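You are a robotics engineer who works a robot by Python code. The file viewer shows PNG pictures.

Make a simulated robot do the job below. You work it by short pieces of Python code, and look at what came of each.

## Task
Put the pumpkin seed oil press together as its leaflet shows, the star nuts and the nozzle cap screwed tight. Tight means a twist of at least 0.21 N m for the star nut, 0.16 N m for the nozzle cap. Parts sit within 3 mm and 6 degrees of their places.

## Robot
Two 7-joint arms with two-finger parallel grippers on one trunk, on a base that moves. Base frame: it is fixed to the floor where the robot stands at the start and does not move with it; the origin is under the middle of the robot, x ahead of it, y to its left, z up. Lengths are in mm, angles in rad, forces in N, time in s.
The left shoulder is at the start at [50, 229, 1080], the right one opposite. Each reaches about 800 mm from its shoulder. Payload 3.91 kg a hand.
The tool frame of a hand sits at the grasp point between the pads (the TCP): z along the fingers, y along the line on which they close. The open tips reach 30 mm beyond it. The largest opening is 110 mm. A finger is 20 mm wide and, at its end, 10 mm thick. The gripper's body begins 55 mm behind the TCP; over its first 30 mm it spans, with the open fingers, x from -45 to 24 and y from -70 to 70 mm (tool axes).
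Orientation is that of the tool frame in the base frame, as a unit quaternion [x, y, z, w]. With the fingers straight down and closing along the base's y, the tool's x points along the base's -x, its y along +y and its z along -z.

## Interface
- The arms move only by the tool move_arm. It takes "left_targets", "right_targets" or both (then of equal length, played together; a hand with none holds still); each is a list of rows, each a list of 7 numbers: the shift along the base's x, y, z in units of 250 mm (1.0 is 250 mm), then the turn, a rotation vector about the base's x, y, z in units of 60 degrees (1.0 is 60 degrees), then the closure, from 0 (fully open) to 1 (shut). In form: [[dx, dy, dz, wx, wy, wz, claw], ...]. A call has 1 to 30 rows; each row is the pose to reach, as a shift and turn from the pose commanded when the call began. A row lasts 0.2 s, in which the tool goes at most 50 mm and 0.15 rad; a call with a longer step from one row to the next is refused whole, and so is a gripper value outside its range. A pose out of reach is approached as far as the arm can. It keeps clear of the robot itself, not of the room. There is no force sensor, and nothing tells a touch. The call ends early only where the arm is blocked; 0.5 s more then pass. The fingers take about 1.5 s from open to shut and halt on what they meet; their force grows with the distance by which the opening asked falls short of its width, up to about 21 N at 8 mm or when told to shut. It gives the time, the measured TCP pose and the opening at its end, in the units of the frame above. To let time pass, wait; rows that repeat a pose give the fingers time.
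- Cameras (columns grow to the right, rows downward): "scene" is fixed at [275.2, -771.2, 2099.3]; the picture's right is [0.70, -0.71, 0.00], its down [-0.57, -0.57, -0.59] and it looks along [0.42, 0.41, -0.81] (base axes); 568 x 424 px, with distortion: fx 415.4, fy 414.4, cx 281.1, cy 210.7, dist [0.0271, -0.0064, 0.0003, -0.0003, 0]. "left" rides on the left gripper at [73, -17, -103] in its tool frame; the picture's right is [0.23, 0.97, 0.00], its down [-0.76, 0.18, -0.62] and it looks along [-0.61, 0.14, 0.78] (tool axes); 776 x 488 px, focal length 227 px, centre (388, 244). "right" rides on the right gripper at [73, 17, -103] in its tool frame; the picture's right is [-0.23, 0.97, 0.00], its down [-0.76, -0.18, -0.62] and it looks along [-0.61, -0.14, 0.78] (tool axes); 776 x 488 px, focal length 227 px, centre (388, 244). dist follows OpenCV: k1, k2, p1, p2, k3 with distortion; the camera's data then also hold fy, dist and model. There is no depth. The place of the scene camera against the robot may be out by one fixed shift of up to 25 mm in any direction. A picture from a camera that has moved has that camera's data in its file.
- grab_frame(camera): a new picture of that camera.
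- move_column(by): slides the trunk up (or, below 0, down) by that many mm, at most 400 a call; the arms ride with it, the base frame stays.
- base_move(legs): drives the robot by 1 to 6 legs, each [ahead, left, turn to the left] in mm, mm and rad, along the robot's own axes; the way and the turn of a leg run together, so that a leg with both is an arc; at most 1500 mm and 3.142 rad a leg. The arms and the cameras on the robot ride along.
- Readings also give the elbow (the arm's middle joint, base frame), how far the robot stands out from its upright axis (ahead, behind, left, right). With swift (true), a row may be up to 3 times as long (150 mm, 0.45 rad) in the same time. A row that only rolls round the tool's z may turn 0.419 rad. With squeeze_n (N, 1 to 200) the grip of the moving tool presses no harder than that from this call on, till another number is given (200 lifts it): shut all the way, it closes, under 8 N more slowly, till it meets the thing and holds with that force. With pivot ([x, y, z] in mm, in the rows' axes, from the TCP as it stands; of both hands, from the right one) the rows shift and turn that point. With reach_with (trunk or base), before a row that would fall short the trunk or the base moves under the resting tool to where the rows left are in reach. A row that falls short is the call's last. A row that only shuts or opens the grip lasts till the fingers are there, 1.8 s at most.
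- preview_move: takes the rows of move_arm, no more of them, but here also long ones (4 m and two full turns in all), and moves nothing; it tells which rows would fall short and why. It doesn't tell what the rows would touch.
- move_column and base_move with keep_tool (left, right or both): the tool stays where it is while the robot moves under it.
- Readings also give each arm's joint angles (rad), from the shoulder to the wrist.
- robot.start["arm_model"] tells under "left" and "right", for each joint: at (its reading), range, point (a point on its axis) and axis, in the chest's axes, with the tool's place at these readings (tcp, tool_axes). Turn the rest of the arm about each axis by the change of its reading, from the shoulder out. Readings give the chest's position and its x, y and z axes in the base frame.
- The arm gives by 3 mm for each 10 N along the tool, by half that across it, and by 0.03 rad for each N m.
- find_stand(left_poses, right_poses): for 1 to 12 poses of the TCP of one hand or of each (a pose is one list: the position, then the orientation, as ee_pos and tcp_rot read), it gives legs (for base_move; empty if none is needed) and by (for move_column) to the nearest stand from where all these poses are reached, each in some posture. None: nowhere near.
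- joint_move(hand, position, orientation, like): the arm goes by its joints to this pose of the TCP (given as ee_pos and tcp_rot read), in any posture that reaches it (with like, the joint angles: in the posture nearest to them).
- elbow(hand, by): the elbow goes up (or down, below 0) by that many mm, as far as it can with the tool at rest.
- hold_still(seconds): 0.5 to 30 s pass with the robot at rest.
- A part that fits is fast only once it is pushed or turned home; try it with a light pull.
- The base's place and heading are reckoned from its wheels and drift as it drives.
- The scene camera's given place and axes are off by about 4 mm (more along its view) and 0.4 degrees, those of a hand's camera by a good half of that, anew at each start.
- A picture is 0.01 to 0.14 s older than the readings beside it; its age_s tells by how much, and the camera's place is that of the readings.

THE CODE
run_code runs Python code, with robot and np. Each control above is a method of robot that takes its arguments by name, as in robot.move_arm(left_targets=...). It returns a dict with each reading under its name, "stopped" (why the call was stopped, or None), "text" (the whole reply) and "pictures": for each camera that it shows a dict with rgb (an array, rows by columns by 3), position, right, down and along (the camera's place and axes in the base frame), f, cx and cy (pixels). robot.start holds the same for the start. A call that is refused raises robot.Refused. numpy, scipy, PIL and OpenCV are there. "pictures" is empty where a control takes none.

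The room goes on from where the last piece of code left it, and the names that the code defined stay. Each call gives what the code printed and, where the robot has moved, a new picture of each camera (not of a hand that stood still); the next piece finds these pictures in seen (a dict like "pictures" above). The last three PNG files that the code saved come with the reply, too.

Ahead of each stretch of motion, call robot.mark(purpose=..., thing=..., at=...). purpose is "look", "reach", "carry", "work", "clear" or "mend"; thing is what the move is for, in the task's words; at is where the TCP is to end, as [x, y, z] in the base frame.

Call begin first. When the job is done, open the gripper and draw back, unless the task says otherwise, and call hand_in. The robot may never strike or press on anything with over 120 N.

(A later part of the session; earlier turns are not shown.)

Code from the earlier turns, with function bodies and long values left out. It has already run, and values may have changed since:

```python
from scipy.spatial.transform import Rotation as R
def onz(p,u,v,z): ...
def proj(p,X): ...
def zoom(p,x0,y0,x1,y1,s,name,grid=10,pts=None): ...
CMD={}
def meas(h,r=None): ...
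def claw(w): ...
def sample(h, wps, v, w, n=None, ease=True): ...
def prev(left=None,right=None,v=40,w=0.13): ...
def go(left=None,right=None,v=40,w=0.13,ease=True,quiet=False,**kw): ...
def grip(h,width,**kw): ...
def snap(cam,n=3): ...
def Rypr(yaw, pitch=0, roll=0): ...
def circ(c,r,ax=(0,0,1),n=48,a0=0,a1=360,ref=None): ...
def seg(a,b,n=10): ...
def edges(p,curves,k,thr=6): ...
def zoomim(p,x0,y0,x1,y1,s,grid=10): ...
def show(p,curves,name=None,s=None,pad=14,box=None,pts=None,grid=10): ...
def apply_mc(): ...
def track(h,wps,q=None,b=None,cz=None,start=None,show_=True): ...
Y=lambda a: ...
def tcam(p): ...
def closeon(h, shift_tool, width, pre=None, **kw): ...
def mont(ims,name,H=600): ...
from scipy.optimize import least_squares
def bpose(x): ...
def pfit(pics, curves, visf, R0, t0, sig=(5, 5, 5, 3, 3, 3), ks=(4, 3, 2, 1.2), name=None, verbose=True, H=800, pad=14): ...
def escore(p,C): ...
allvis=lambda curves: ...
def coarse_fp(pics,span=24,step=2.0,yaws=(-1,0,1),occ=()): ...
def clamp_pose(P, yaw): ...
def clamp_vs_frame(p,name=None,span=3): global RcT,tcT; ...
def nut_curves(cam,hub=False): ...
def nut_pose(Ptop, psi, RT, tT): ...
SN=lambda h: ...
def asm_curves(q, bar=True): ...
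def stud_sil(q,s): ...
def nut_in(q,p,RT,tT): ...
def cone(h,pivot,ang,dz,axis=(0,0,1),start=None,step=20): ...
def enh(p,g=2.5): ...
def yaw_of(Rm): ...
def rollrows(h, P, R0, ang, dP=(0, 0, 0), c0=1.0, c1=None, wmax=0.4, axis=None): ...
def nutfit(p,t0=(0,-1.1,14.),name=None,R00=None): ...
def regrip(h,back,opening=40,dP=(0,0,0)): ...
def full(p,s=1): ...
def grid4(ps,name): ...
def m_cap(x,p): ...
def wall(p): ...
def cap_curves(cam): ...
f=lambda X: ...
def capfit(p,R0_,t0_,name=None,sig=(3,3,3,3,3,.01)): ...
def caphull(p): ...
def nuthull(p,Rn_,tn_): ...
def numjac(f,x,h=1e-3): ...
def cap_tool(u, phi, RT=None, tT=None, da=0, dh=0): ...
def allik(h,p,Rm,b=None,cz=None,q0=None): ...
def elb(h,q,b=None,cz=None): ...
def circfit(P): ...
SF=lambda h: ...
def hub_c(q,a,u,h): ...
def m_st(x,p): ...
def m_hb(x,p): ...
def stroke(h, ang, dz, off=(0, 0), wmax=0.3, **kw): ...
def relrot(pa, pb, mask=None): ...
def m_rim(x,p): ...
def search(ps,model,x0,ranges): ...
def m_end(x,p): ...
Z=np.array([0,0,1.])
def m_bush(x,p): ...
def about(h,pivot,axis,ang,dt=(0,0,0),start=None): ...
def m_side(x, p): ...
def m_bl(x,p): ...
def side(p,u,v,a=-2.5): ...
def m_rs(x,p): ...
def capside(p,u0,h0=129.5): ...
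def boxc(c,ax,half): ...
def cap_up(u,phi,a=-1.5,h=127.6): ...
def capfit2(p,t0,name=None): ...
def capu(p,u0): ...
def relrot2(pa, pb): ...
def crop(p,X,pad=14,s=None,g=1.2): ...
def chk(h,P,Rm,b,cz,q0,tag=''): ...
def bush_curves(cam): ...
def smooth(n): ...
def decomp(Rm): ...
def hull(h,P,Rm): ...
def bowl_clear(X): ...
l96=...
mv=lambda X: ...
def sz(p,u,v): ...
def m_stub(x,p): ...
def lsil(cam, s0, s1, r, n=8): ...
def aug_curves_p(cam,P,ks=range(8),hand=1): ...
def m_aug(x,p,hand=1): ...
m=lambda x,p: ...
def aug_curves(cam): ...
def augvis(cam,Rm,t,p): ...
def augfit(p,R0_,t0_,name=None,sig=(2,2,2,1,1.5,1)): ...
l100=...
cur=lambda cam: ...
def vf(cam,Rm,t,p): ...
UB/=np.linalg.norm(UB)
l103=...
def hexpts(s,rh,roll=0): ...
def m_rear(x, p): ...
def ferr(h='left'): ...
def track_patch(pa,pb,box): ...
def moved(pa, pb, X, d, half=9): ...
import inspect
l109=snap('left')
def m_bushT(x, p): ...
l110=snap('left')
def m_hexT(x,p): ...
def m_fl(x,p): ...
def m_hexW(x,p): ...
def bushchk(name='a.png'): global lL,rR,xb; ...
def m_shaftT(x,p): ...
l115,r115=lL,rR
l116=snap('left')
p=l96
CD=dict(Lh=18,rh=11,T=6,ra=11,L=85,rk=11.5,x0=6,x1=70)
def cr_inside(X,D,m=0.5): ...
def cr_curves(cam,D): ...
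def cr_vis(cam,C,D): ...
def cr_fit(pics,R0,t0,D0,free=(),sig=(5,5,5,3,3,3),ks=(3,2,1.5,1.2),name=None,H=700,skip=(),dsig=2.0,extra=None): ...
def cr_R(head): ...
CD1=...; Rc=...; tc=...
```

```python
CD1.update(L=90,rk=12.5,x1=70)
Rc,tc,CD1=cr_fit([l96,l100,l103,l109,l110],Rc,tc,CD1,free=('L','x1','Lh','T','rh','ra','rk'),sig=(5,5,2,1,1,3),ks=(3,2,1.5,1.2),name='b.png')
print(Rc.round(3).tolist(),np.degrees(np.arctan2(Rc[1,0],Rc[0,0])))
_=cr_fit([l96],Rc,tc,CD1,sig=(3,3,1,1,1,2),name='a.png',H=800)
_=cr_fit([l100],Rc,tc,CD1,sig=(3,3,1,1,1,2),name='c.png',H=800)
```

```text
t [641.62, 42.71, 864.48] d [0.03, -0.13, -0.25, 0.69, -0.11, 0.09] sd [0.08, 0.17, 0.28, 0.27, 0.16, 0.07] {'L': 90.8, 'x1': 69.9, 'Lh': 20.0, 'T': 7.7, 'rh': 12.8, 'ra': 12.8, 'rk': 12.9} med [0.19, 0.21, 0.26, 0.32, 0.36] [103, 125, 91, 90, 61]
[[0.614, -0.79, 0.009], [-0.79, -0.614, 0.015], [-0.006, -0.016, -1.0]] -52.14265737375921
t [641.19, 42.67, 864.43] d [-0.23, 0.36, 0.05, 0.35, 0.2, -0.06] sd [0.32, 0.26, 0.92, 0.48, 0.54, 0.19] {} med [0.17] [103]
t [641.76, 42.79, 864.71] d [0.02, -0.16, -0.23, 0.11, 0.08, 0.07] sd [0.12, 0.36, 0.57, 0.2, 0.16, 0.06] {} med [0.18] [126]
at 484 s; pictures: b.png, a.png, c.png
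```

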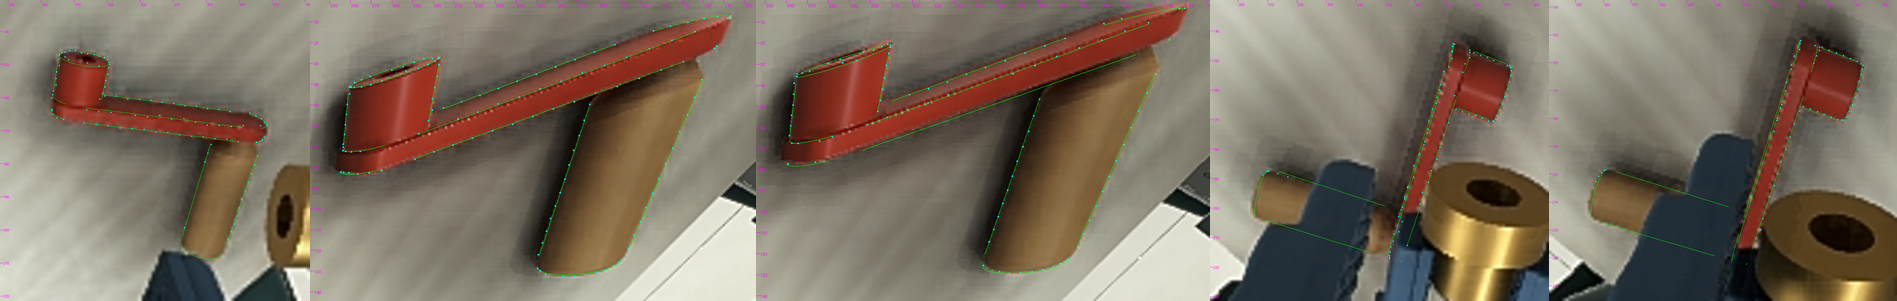

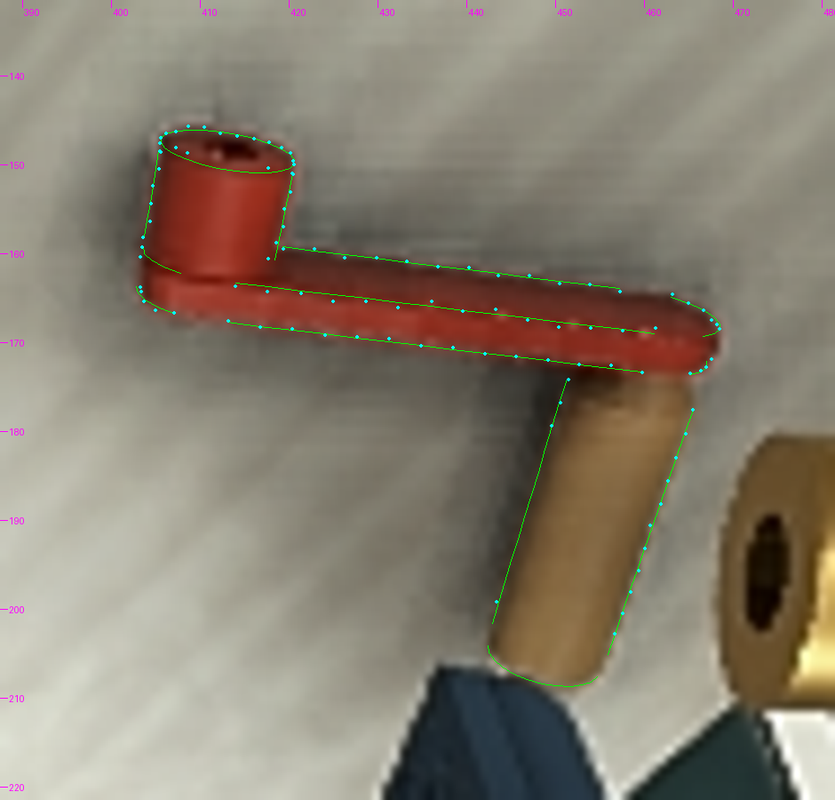

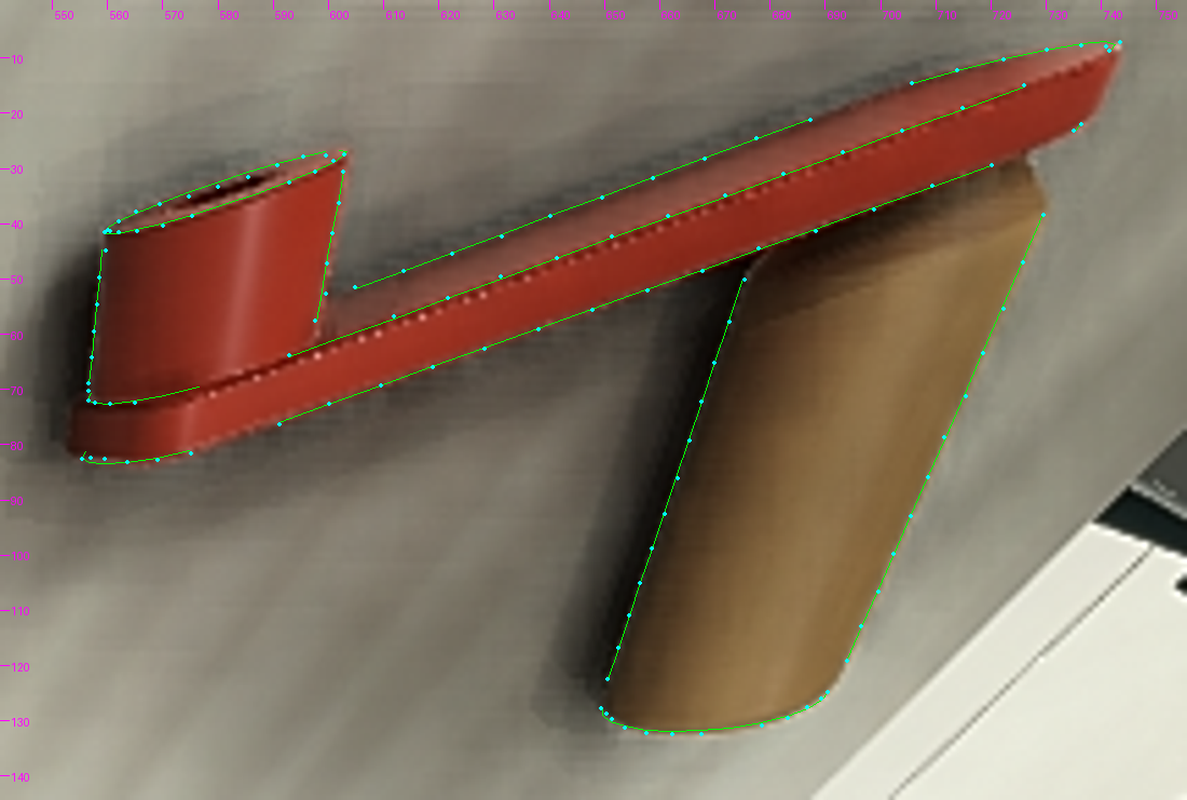

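```python
RC0,TC0=cr_R(-52.1),np.array([641.6,42.7,864.4])
p0,R0,_=CMD['left']; p2=p0-UB*4.3
robot.mark(purpose='work',thing='bush',at=p2.tolist())
go(left=[(p2,R0,1.0,2.2)])
l117=snap('left'); apply_mc(); print(ferr())
for nm,bx in (('hex',(383,180,407,200)),('plate',(360,264,400,280)),('bush',(362,225,408,250)),('bolt',(412,175,430,191))): print(nm,track_patch(l116,l117,bx),track_patch(l115,l117,bx))
mont([zoomim(enh(p,1.2),340,175,430,290,7) for p in (l116,l117)],'a.png',900)
```

```text
t 485.4 stopped None base [240.0, -4.4, -0.48] chest z 1177.8
  left [753.2 259.5 995.5] err [ 0.8  1.5 -0.5] 0.4deg w 33.0 elbow [528.2, 457.0, 1177.2] q [1.649, 1.665, -1.618, 1.974, -1.564, 1.599, -0.674]
  right [ 635.4   19.3 1018.5] err [ 0.4 -0.7 -1.5] 0.1deg w 43.6 elbow [376.0, -386.0, 993.4] q [0.92, 0.23, -1.525, 1.955, -0.351, -0.424, 1.265]
[ 1.   1.4 -0.5]
hex [0.1 0.1] [ 0.1 -0.3]
plate [-0.2 -0.1] [ 1.5 -0.1]
bush [0.1 0.3] [ 0.  -0.2]
bolt [ 0.1 -0.5] [ 0.1 -0.2]
at 485 s; pictures: scene, right, a.png
```

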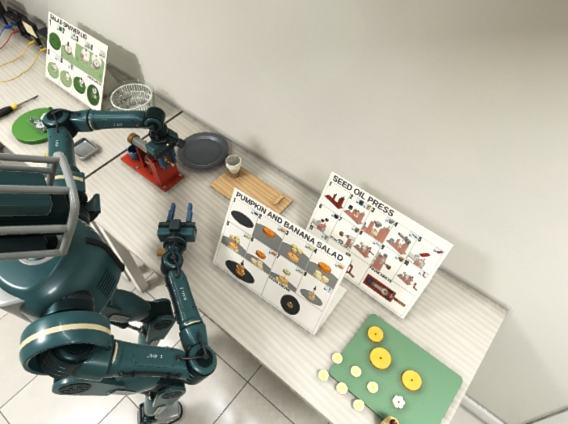

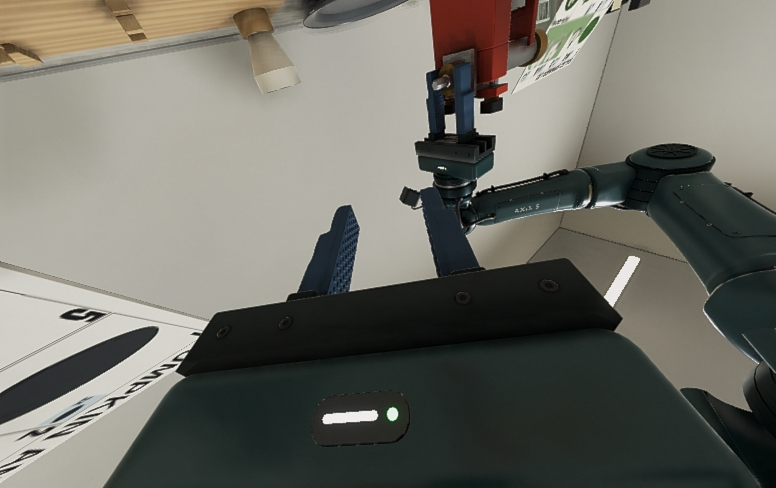

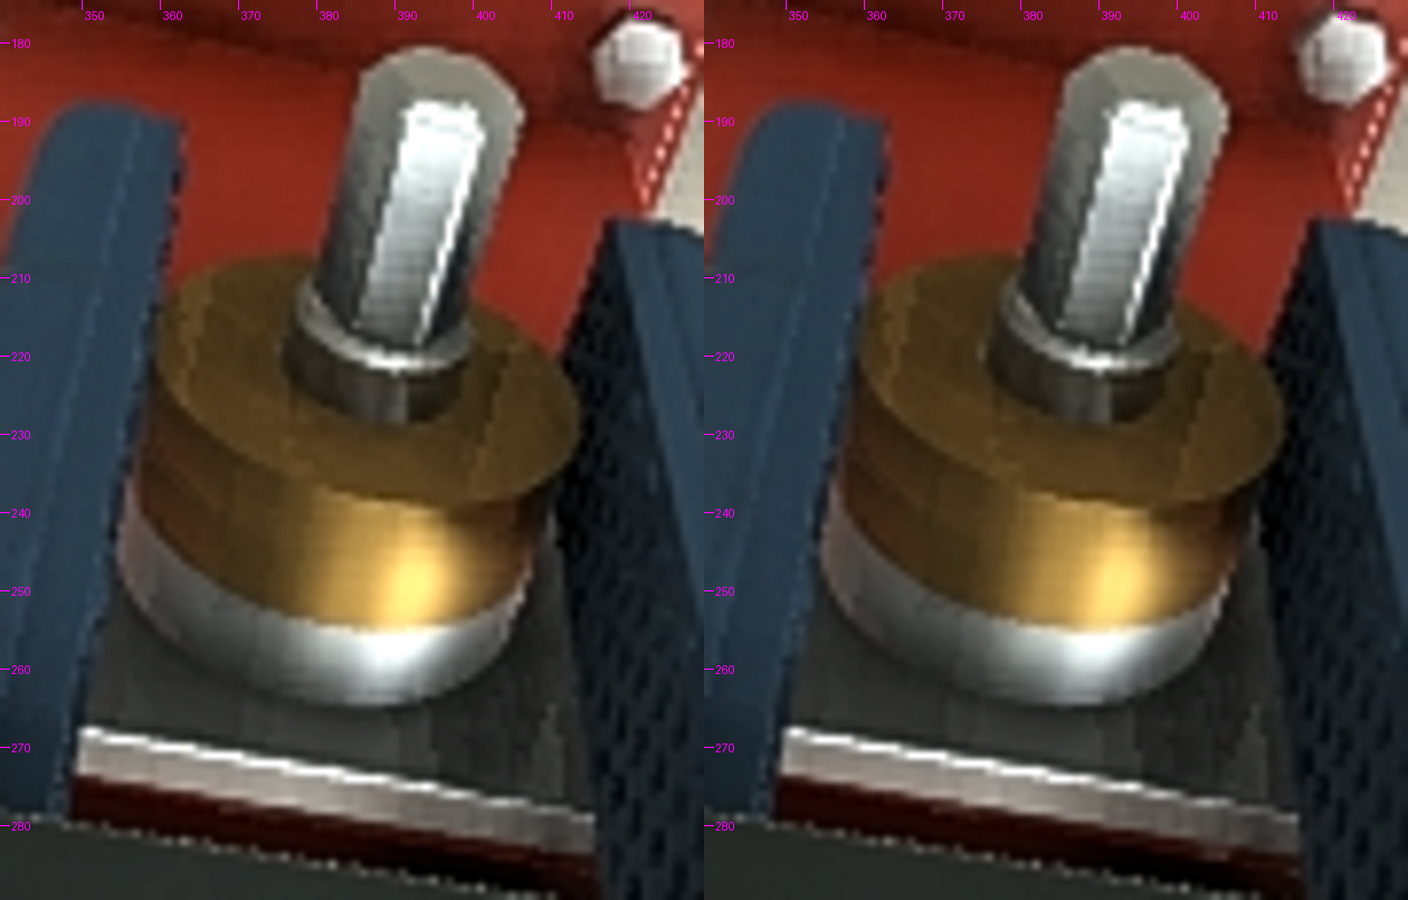

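```python
PG=TC0+RC0@np.array([-4,52,0]); PG[2]=884.5; RG=Y(37.9)
WR=[((CMD['right'][0]+PG)/2+Z*25,Rypr(41,42,0),claw(44)),(PG+Z*48,RG,claw(44))]
print(PG)
p0,R0,_=CMD['left']
PLW=np.array([738,185,1085.])
WL=[(p0+Z*38-UB*3,Y(96.4),claw(46)),(PLW,Y(136),claw(48))]
q=track('right',WR+[(PG,RG),(PG+Z*60,Rypr(40,20,0)),(np.array([655,55,995.]),Rypr(48,90,0))]); q=track('left',WL)
r=prev(left=WL,right=WR)
```

```text
[598.1  13.9 884.5]
right [616.6  17.  977.2] [1.55, 0.0, -1.75, 1.91, 0.89, -0.91, 0.98] err 0.0 elbow [ 462.1 -357.2 1168.3]
right [598.1  13.9 932.5] [1.55, -0.32, -1.73, 1.42, 1.58, -1.41, 0.6] err 0.0 elbow [ 487.5 -261.8 1169.2]
right [598.1  13.9 884.5] [1.47, -0.33, -1.82, 1.38, 1.52, -1.34, 0.59] err 0.0 elbow [ 486.3 -256.5 1143.8]
right [598.1  13.9 944.5] [1.55, -0.14, -1.73, 1.73, 1.28, -1.16, 0.76] err 0.0 elbow [ 476.9 -316.5 1167.5]
right [655.  55. 995.] [0.76, 0.09, -1.41, 1.76, -0.08, -0.28, 0.84] err 0.0 elbow [ 366.5 -336.6  954.3]
left [ 752.7  255.  1034. ] [1.71, 1.65, -1.55, 1.96, -1.52, 1.72, -0.66] err 0.0 elbow [ 530.7  452.6 1177.8]
left [ 738.  185. 1085.] [1.79, 1.47, -1.48, 2.01, -1.41, 1.84, 0.28] err 0.0 elbow [ 576.1  424.1 1191. ]
15 rows: every row is in reach
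at 485 s; pictures: scene
```

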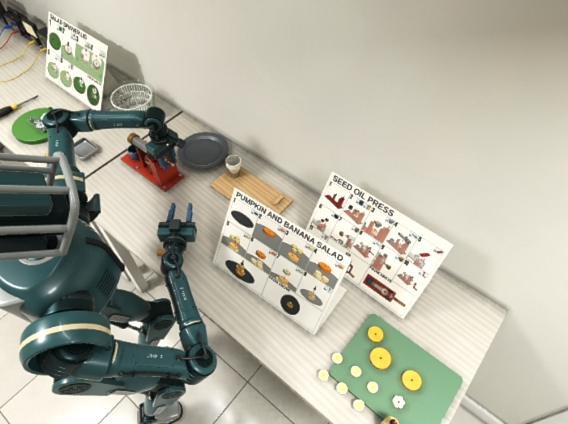

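```python
r=prev(right=WR+[(PG,RG)])
if 'short' not in r['text']:
    robot.mark(purpose='clear',thing='bush',at=PLW.tolist())
    grip('left',46)
    l118=snap('left')
    robot.mark(purpose='reach',thing='crank',at=(PG+Z*48).tolist())
    WL=[(p0+Z*38-UB*3,Y(96.4),claw(46),12),(PLW,Y(136),claw(46))]
    go(left=WL,right=WR)
    l119=snap('left'); r119=snap('right'); apply_mc()
    Rr_,tr_,_=cr_fit([r119],RC0,TC0,CD1,sig=(5,5,3,1,1,2),ks=(5,4,3,2,1.5),name='a.png',H=800)
    print('in tool',(tr_-r119['tp'])@r119['tR'],(r119['tR'].T@Rr_).round(3).tolist())
    zoom(enh(l118,1.2),340,175,430,290,7,'b.png')
```

```text
16 rows: every row is in reach
t 486.0 stopped None base [240.0, -4.5, -0.48] chest z 1177.9
  left [753.8 260.3 997.2] err [1.4 2.3 1.2] 0.4deg w 46.1 elbow [527.8, 457.7, 1178.1] q [1.651, 1.665, -1.614, 1.976, -1.562, 1.602, -0.67]
  right [ 635.2   19.2 1018.6] err [ 0.2 -0.8 -1.4] 0.1deg w 43.6 elbow [373.7, -385.4, 991.4] q [0.918, 0.23, -1.525, 1.955, -0.351, -0.424, 1.265]
t 489.6 stopped None base [240.0, -4.5, -0.48] chest z 1180.7
  left [ 738.   185.9 1087.2] err [0.  0.9 2.2] 0.3deg w 46.1 elbow [581.2, 426.2, 1191.5] q [1.737, 1.468, -1.422, 2.023, -1.417, 1.841, 0.283]
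  right [598.3  13.2 932.3] err [ 0.2 -0.7 -0.2] 0.3deg w 43.6 elbow [490.8, -249.6, 1212.3] q [1.695, -0.335, -1.864, 1.44, 1.738, -1.255, 0.588]
t [644.47, 42.47, 865.01] d [1.94, -2.13, -0.61, -0.62, 0.72, 0.03] sd [0.09, 0.1, 0.25, 0.3, 0.31, 0.08] {} med [0.21] [120]
in tool [-54.2  -5.6  67.4] [[0.003, 1.0, 0.014], [-1.0, 0.003, -0.016], [-0.016, -0.014, 1.0]]
at 490 s; pictures: scene, right, left, a.png, b.png
```

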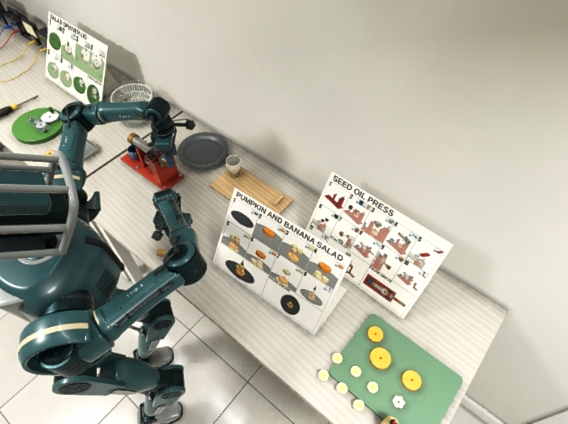

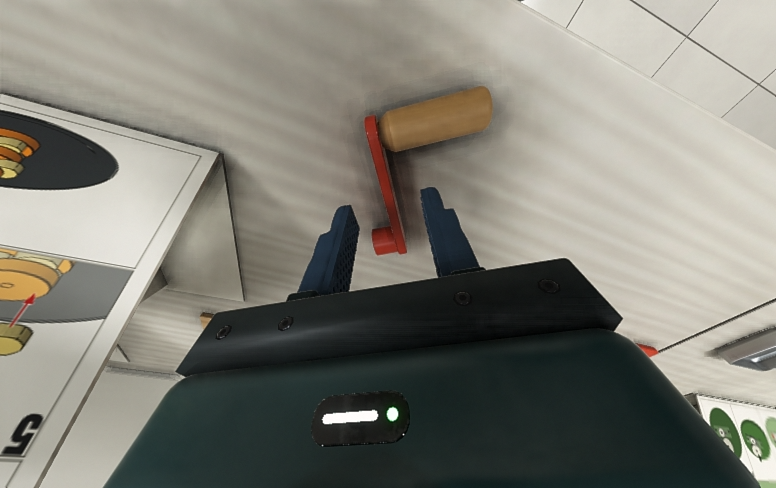

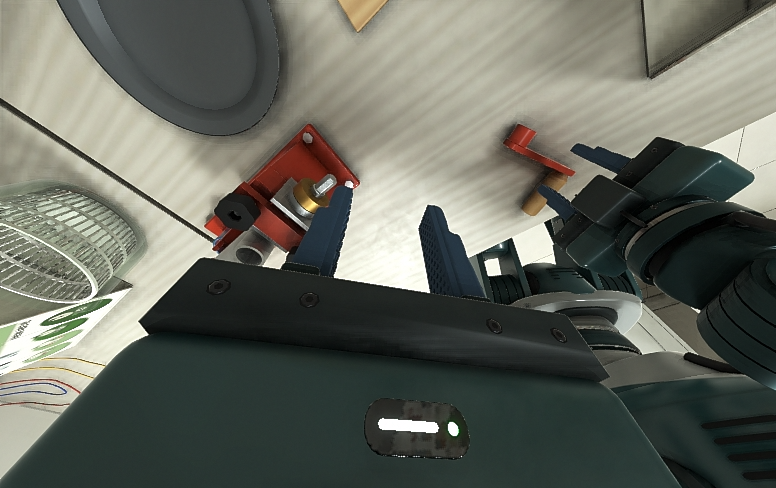

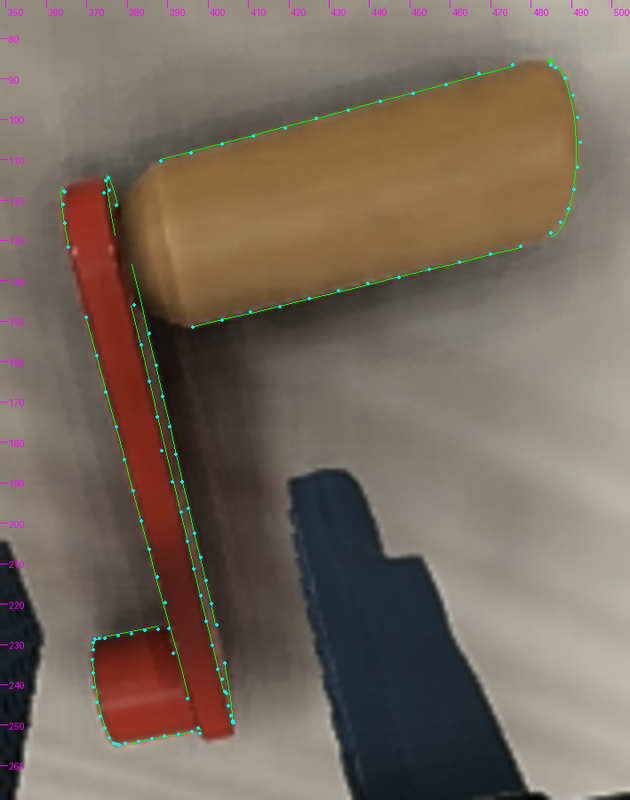

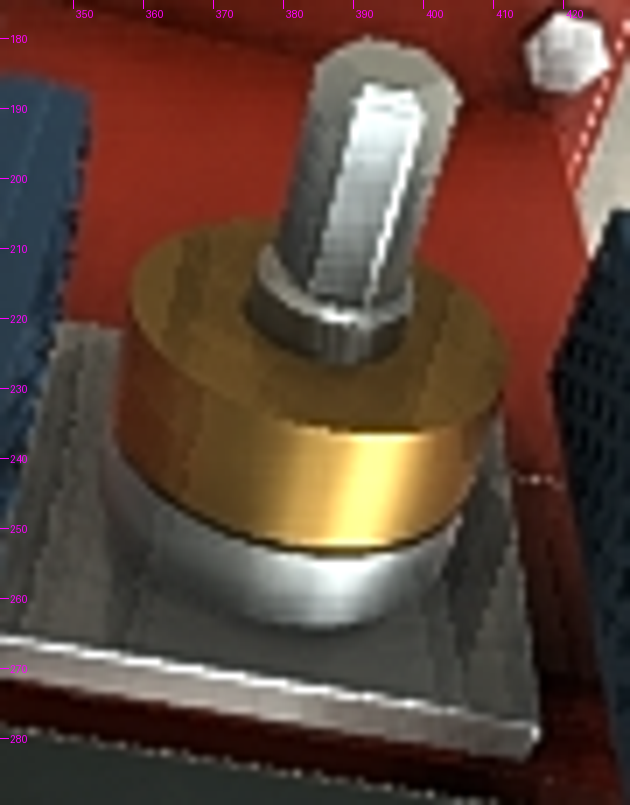

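```python
p0,R0,_=CMD['right']; pg=p0+R0@np.array([-1.5,-0.6,46.8])
robot.mark(purpose='reach',thing='crank',at=pg.tolist())
go(right=[(pg,R0,claw(24))],v=22)
r120=snap('right'); apply_mc()
Rr_,tr_,_=cr_fit([r120],Rr_,tr_,CD1,sig=(3,3,3,1,1,2),ks=(3,2,1.5),name='a.png',H=800)
print('in tool',(tr_-r120['tp'])@r120['tR'],(r120['tR'].T@Rr_).round(3).tolist())
```

```text
t 491.4 stopped None base [240.0, -4.5, -0.48] chest z 1177.8
  left [ 737.9  186.2 1087.1] err [-0.1  1.2  2.1] 0.3deg w 46.1 elbow [579.6, 425.2, 1192.9] q [1.752, 1.466, -1.429, 2.018, -1.412, 1.85, 0.283]
  right [600.5  14.  883.5] err [ 0.8 -0.4 -2.2] 0.3deg w 23.5 elbow [490.4, -251.1, 1170.6] q [1.569, -0.347, -1.909, 1.388, 1.635, -1.237, 0.585]
t [645.3, 43.26, 866.03] d [-0.1, -1.13, -1.04, 0.98, 0.12, -0.15] sd [0.12, 0.1, 0.34, 0.28, 0.27, 0.1] {} med [0.14] [80]
in tool [-53.3  -4.7  17.5] [[0.001, 1.0, -0.005], [-1.0, 0.001, -0.018], [-0.018, 0.005, 1.0]]
at 491 s; pictures: scene, right, a.png
```

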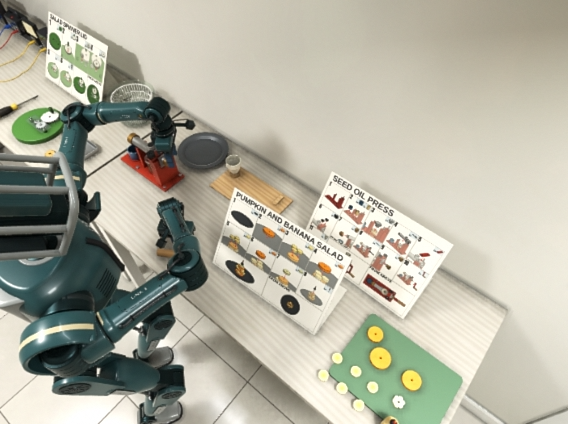

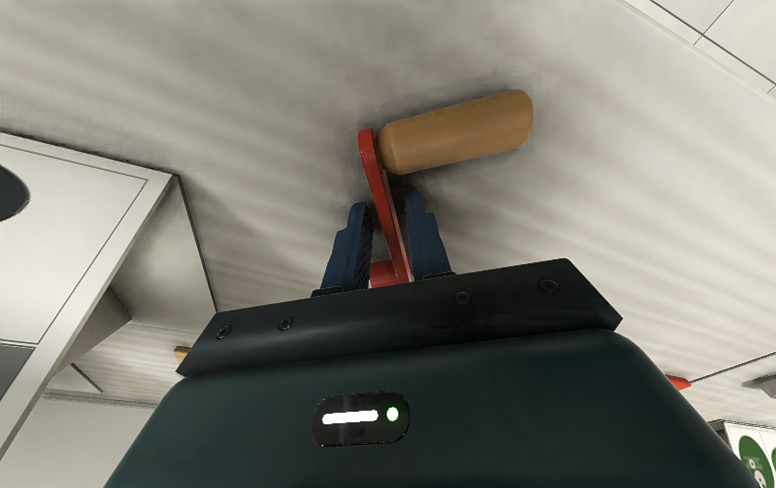

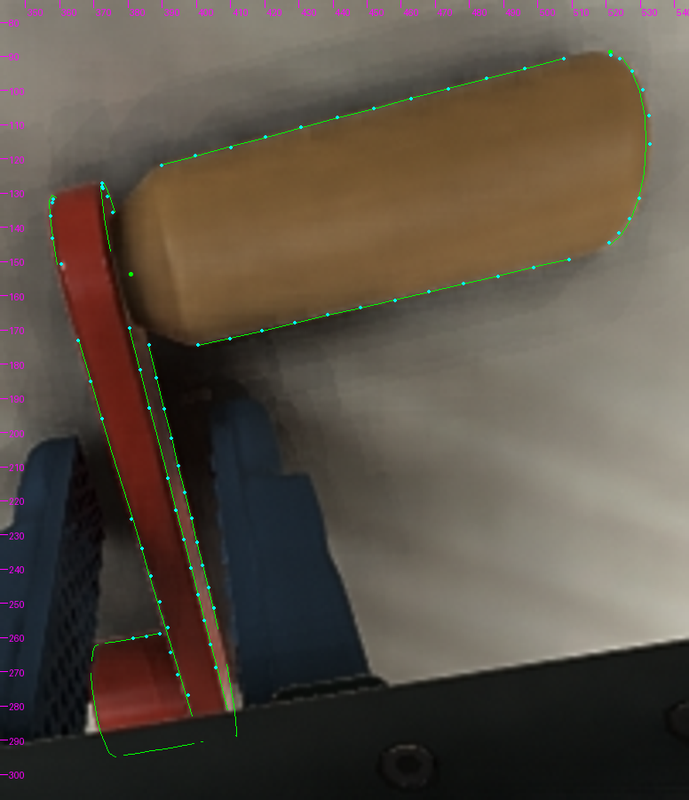

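```python
closeon('right',[0,0.2,-0.8],0)
r121=snap('right'); apply_mc()
RcT,tcT,_=cr_fit([tcam(r121)],r120['tR'].T@Rr_,np.array([-53.3,-5,18.3]),CD1,sig=(3,3,3,1,2,2),ks=(3,2,1.5),name='a.png',H=800)
print(RcT.round(3).tolist())
PH2=np.array([652,52,995.]); RH2=Rypr(48,90,0)
p0,R0,_=CMD['right']
WR=[(p0+Z*30,R0,1.0,20),(p0+np.array([16,11,72]),Rypr(41,30,0),1.0),(PH2,RH2,1.0)]
hubW=PH2+RH2@tcT; e1=RH2@RcT[:,0]; print('hub origin at handover',hubW,e1)
PL2=hubW+e1*2+Z*10
# lowest point of the crank on the way
pts=sample('right',WR,40,0.13); print([round(float((p+Rm@(tcT+RcT@np.array([-4,91,0])))[2]-13),0) for p,Rm,c in pts])
q=track('left',[(PL2+Z*48,Y(138)),(PL2,Y(138))])
r=prev(right=WR)
```

```text
t 492.0 stopped None base [240.0, -4.5, -0.48] chest z 1177.8
  left [ 738.   186.1 1087.1] err [0.  1.1 2.1] 0.3deg w 46.1 elbow [579.6, 425.2, 1192.9] q [1.752, 1.466, -1.429, 2.018, -1.412, 1.85, 0.283]
  right [600.6  14.1 885.5] err [ 1.1 -0.4 -1. ] 0.2deg w 7.6 elbow [490.9, -249.8, 1171.4] q [1.569, -0.351, -1.906, 1.382, 1.637, -1.239, 0.581]
t [-52.73, -4.76, 17.51] d [-0.23, 0.57, -0.8, -0.3, -0.41, -0.01] sd [0.65, 0.37, 1.47, 0.89, 0.61, 0.42] {} med [0.38] [22]
[[0.0, 1.0, 0.0], [-1.0, 0.0, -0.011], [-0.011, -0.0, 1.0]]
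hub origin at handover [ 667.3   61.8 1047.7] [ 0.7 -0.7 -0. ]
[861.0, 875.0, 888.0, 894.0, 900.0, 906.0, 912.0, 913.0, 916.0, 919.0, 922.0, 927.0, 932.0, 938.0, 942.0, 944.0]
left [ 668.7   60.5 1105.7] [1.81, 1.13, -1.41, 2.16, -1.27, 1.82, 0.82] err 0.0 elbow [ 644.6  349.5 1216.1]
left [ 668.7   60.5 1057.7] [1.72, 1.16, -1.48, 2.21, -1.39, 1.72, 0.81] err 0.0 elbow [ 641.8  356.2 1200. ]
16 rows: every row is in reach
at 492 s; pictures: scene, right, a.png
```

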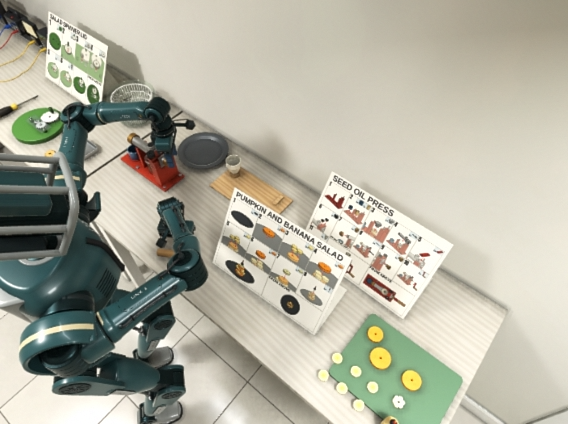

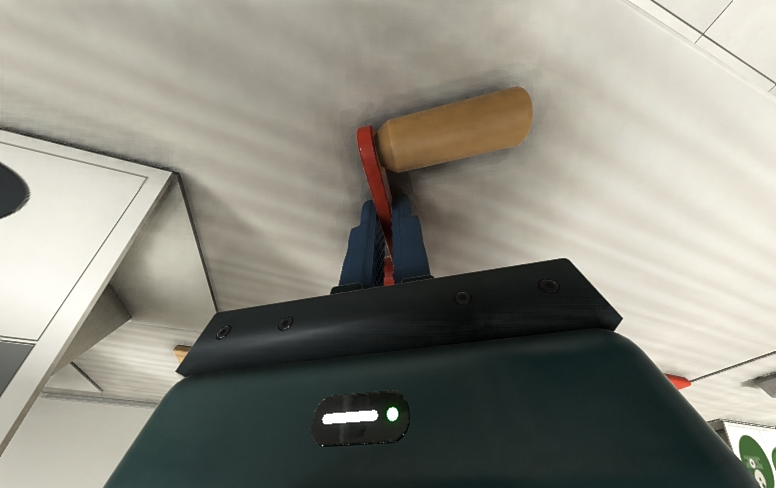

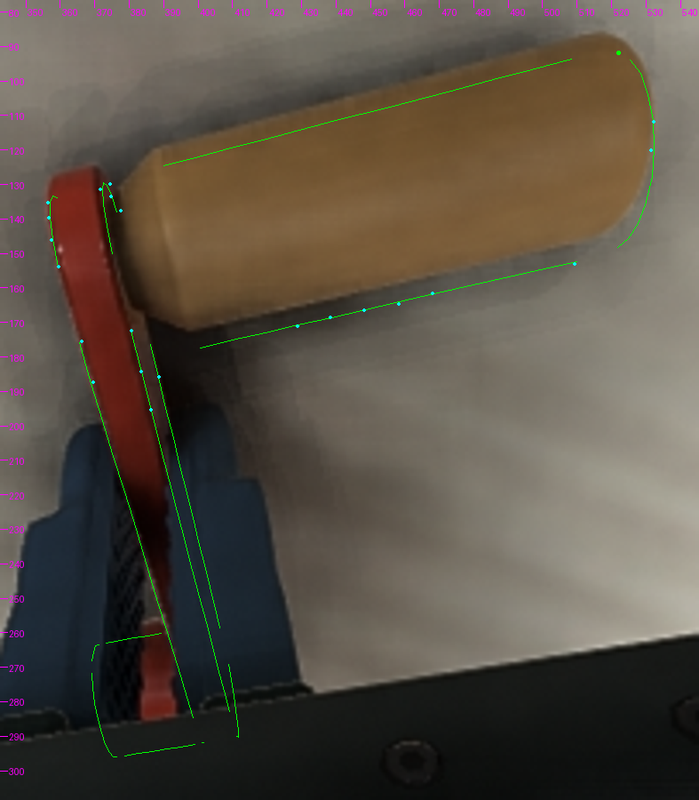

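```python
RcT,tcT,_=cr_fit([tcam(r121)],r120['tR'].T@Rr_,np.array([-52.3,-4.8,20.5]),CD1,sig=(3,3,3,1,1,1),ks=(6,4,3,2,1.5),name='a.png',H=700)
hubW=PH2+RH2@tcT; e1=RH2@RcT[:,0]; print('hub origin at handover',hubW,e1)
PL2=hubW+e1*2+Z*10
robot.mark(purpose='carry',thing='crank',at=PH2.tolist())
go(right=WR,left=[(PL2+Z*52,Y(138),claw(46))])
l122=snap('left'); r122=snap('right'); apply_mc()
RcT2,tcT2,_=cr_fit([tcam(r122)],RcT,tcT,CD1,sig=(3,3,3,1,1,1),ks=(4,3,2,1.5),name='b.png',H=700)
zoom(enh(l122,1.2),320,130,460,290,7,'c.png')
```

```text
t [-50.64, -4.75, 19.02] d [-0.02, 1.66, -1.49, -0.22, -0.04, -0.06] sd [0.26, 0.16, 1.42, 0.88, 0.45, 0.17] {} med [0.15] [51]
hub origin at handover [ 668.3   63.  1045.6] [ 0.7 -0.7  0. ]
t 495.6 stopped None base [240.0, -4.5, -0.48] chest z 1182.2
  left [ 670.1   61.8 1108.8] err [0.4 0.2 1.2] 0.5deg w 46.1 elbow [652.0, 348.7, 1215.6] q [1.77, 1.121, -1.37, 2.162, -1.286, 1.836, 0.831]
  right [652.6  50.6 994. ] err [ 0.6 -1.4 -1. ] 0.2deg w 7.4 elbow [377.1, -349.3, 977.7] q [0.834, 0.126, -1.497, 1.78, -0.353, -0.29, 1.189]
t [-50.61, -4.61, 18.39] d [-0.13, 0.03, -0.64, 0.13, 0.12, -0.08] sd [0.27, 0.16, 1.42, 0.88, 0.43, 0.18] {} med [0.31] [53]
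at 496 s; pictures: scene, right, left, a.png, b.png, c.png
```

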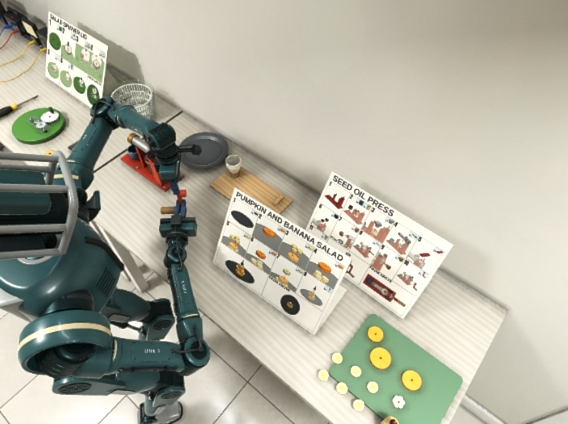

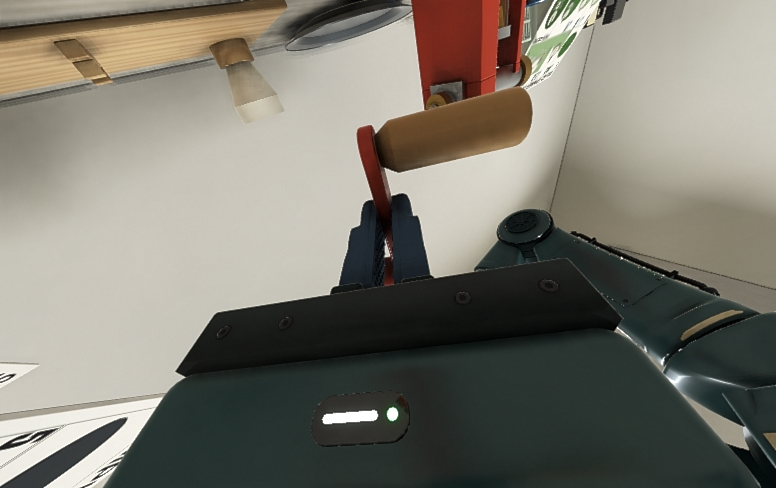

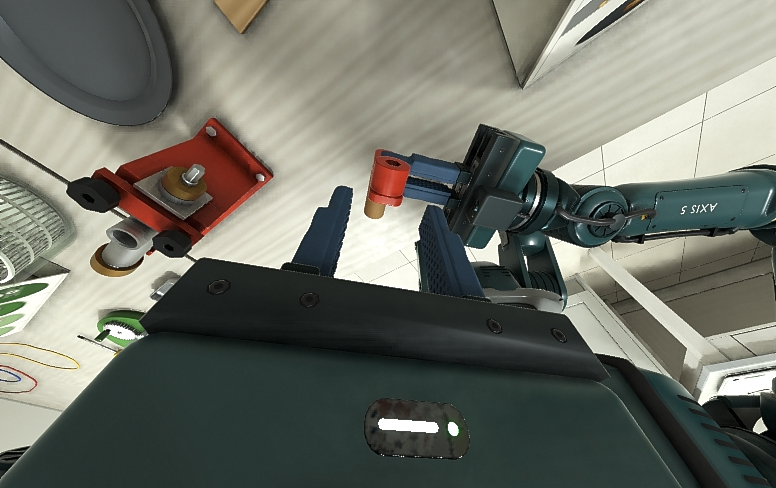

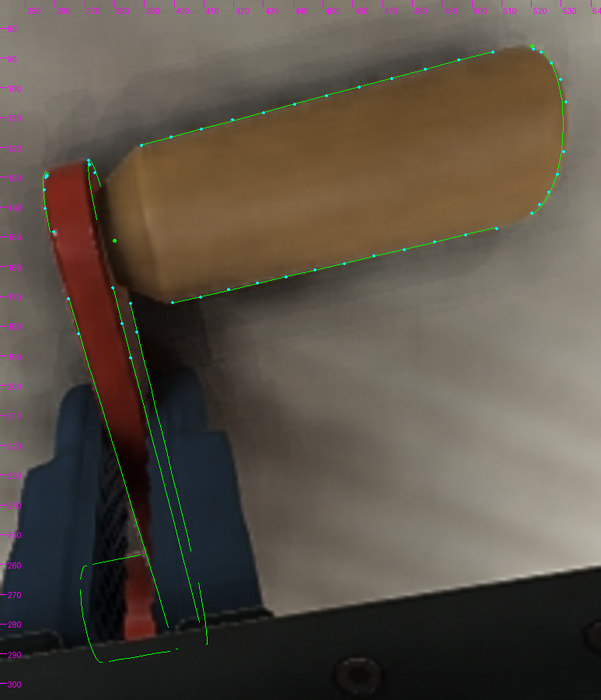

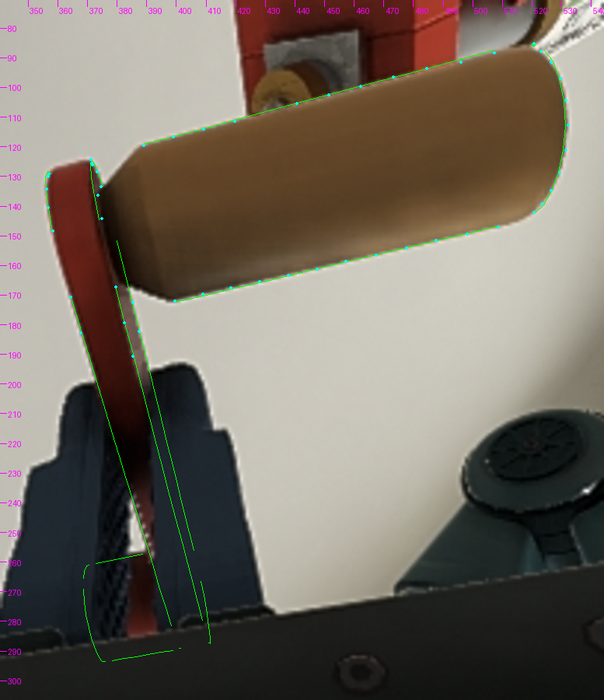

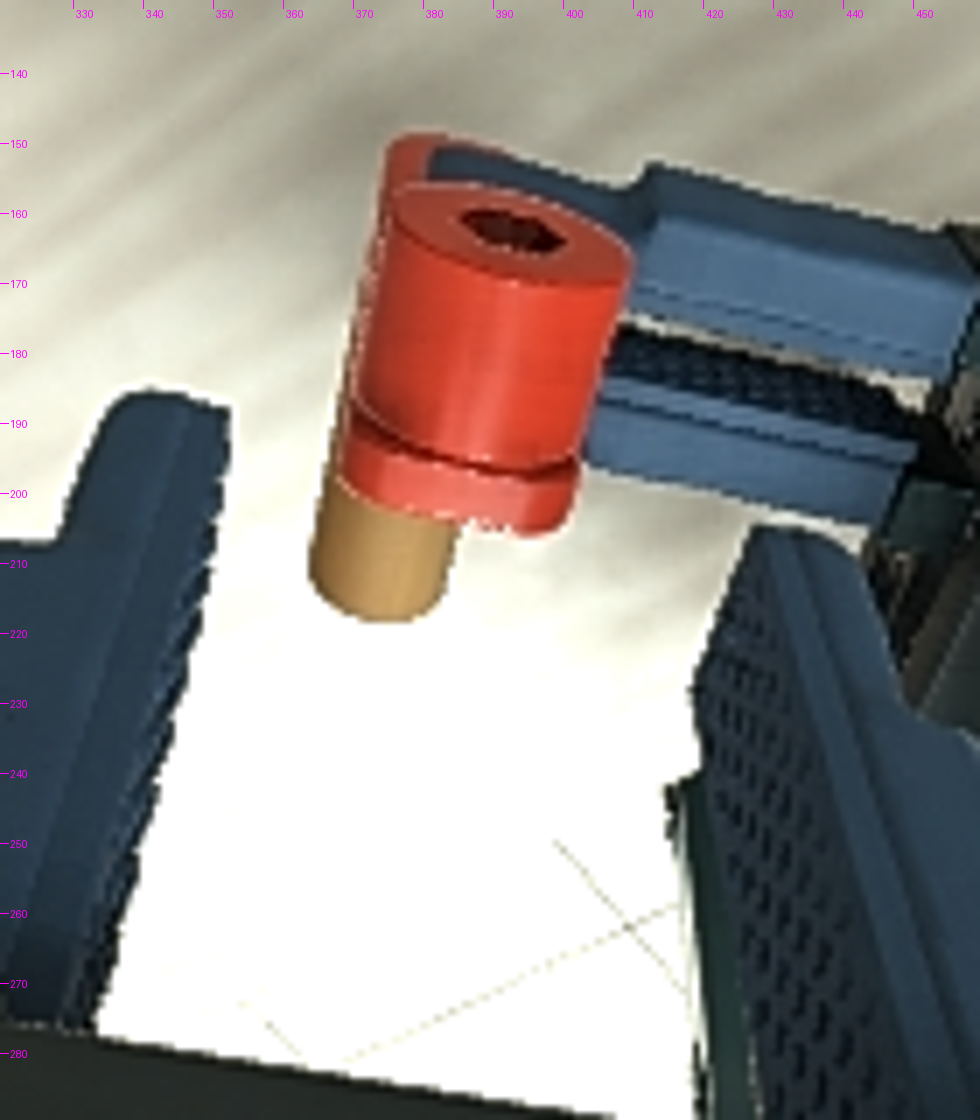

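```python
def cr_curves(cam,D):
    Lh,rh,T,ra,L,rk,x0,x1=[D[k] for k in ('Lh','rh','T','ra','L','rk','x0','x1')]; X=(1,0,0)
    out=lsil(cam,2,Lh-2,rh,6)+[circ([Lh,0,0],rh,X,n=24,a0=0,a1=345)]
    out+=[seg([x,4,z],[x,L-4,z],14) for x in (0,-T) for z in (-ra,ra)]
    out+=[circ([0.3,0,0],rh,X,n=12,a0=110,a1=250,ref=(0,1,0)),seg([-T,-ra,-4],[-T,-ra,4],4)]+[circ([x,L,0],ra,X,n=8,a0=-60,a1=60,ref=(0,1,0)) for x in (0,-T)]
    o=np.array([0,L,0]); out+=[c+o for c in lsil(cam-o,-T-x1+5,-T-x0-3,rk,12)]+[circ([-T-x1,L,0],rk-0.5,X,n=24,a0=0,a1=345)]
    return out
def socket(cam,D):
    th=np.radians(np.arange(0,361,60)+D.get('sr',0)); r=D.get('rs',6.2); E=np.c_[np.full(7,D['Lh']+0.01),r*np.sin(th),r*np.cos(th)]
    return [seg(E[i]*.8+E[i+1]*.2,E[i]*.2+E[i+1]*.8,4) for i in range(6)]
CD1.update(rs=6.2,sr=0)
pr,Rr=meas('right'); pl,Rl=meas('left'); tE=(pr+Rr@tcT2-pl)@Rl; RE=Rl.T@Rr@RcT2; print('expected',tE,RE.round(3).tolist())
tl=tcam(l122)
def m_hub(x,p):
    t=tE+x[:3]; cam=(p['position']-t)@RE; C=cr_curves(cam,CD1); return [c@RE.T+t for c in C[:3]+C[7:8]+socket(cam,CD1)]
d=search([tl],m_hub,[0,0,0],[np.arange(-6,6.1,1),np.arange(-5,5.1,1),np.arange(-4,4.1,2)]); print(d)
RcL,tcL,CD2=cr_fit([tl],RE,tE+d,CD1,free=('rs','sr'),sig=(3,3,3,1.5,1.5,1.5),ks=(2,1.5,1.2),name='a.png',H=900,extra=socket,dsig=4)
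print(RcL.round(3).tolist())
```

```text
expected [-0.9  2.2 64.2] [[1.0, -0.002, 0.015], [0.015, 0.002, -1.0], [0.002, 1.0, 0.002]]
[-1. -2.  2.]
t [-0.1, 0.26, 61.33] d [1.78, -4.84, -0.09, 0.44, -1.08, 0.28] sd [0.22, 0.6, 0.14, 0.18, 0.23, 0.1] {'rs': 6.1, 'sr': 0.2} med [0.21] [122]
[[1.0, -0.007, -0.004], [-0.004, -0.005, -1.0], [0.007, 1.0, -0.005]]
at 496 s; pictures: a.png
```

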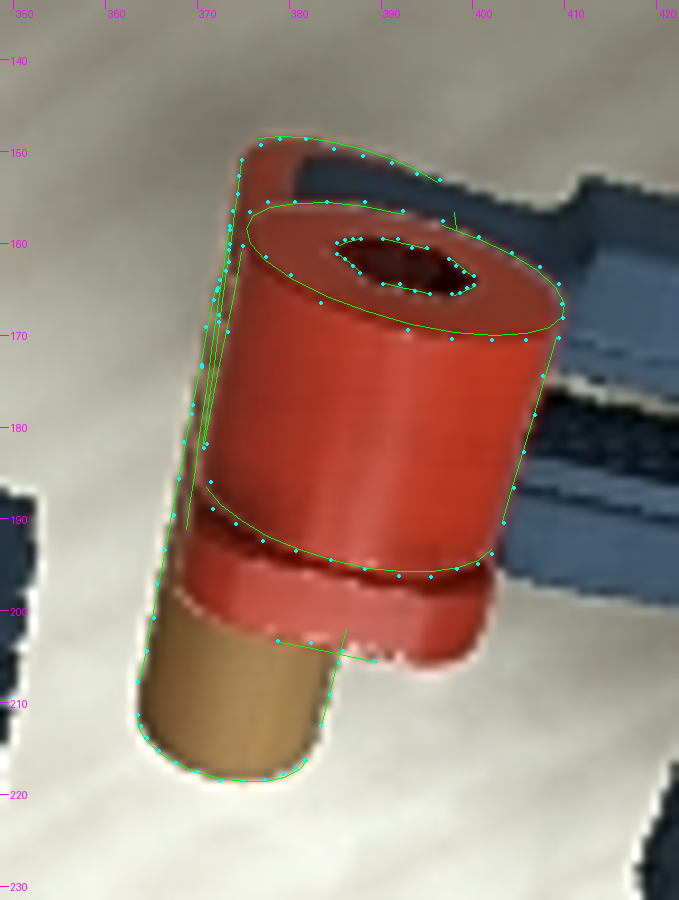

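```python
p0,R0,_=CMD['left']; pg=p0+R0@np.array([-0.8,-0.3,50.5])
robot.mark(purpose='reach',thing='crank',at=pg.tolist())
go(left=[(pg,R0,claw(38))],v=22)
l123=snap('left'); r123=snap('right'); apply_mc(); tl=tcam(l123)
tE=np.array([0.7,0.5,10.8]); RE=RcL
d=search([tl],m_hub,[0,0,0],[np.arange(-4,4.1,1),np.arange(-3,3.1,1),np.arange(-4,4.1,2)]); print(d)
RcL,tcL,CD2=cr_fit([tl],RE,tE+d,CD2,free=('rs','sr'),sig=(3,3,3,1.5,1.5,1.5),ks=(3,2,1.5,1.2),name='a.png',H=900,extra=socket,dsig=4)
print(RcL.round(3).tolist())
```

```text
t 497.2 stopped None base [240.0, -4.5, -0.48] chest z 1182.2
  left [ 670.3   64.1 1057.1] err [ 1.   1.7 -0. ] 0.3deg w 38.7 elbow [644.6, 357.9, 1196.0] q [1.656, 1.159, -1.422, 2.22, -1.41, 1.733, 0.819]
  right [652.5  50.9 994.2] err [ 0.5 -1.1 -0.8] 0.2deg w 7.4 elbow [377.1, -349.3, 977.7] q [0.836, 0.126, -1.499, 1.78, -0.349, -0.29, 1.189]
[ 1.  0. -2.]
t [1.26, 0.26, 8.78] d [-0.44, -0.01, 0.24, -0.25, -0.14, 0.21] sd [0.22, 0.45, 0.14, 0.17, 0.23, 0.09] {'rs': 6.0, 'sr': 0.4} med [0.2] [96]
[[1.0, -0.011, -0.006], [-0.006, -0.001, -1.0], [0.011, 1.0, -0.001]]
at 497 s; pictures: scene, right, left, a.png
```

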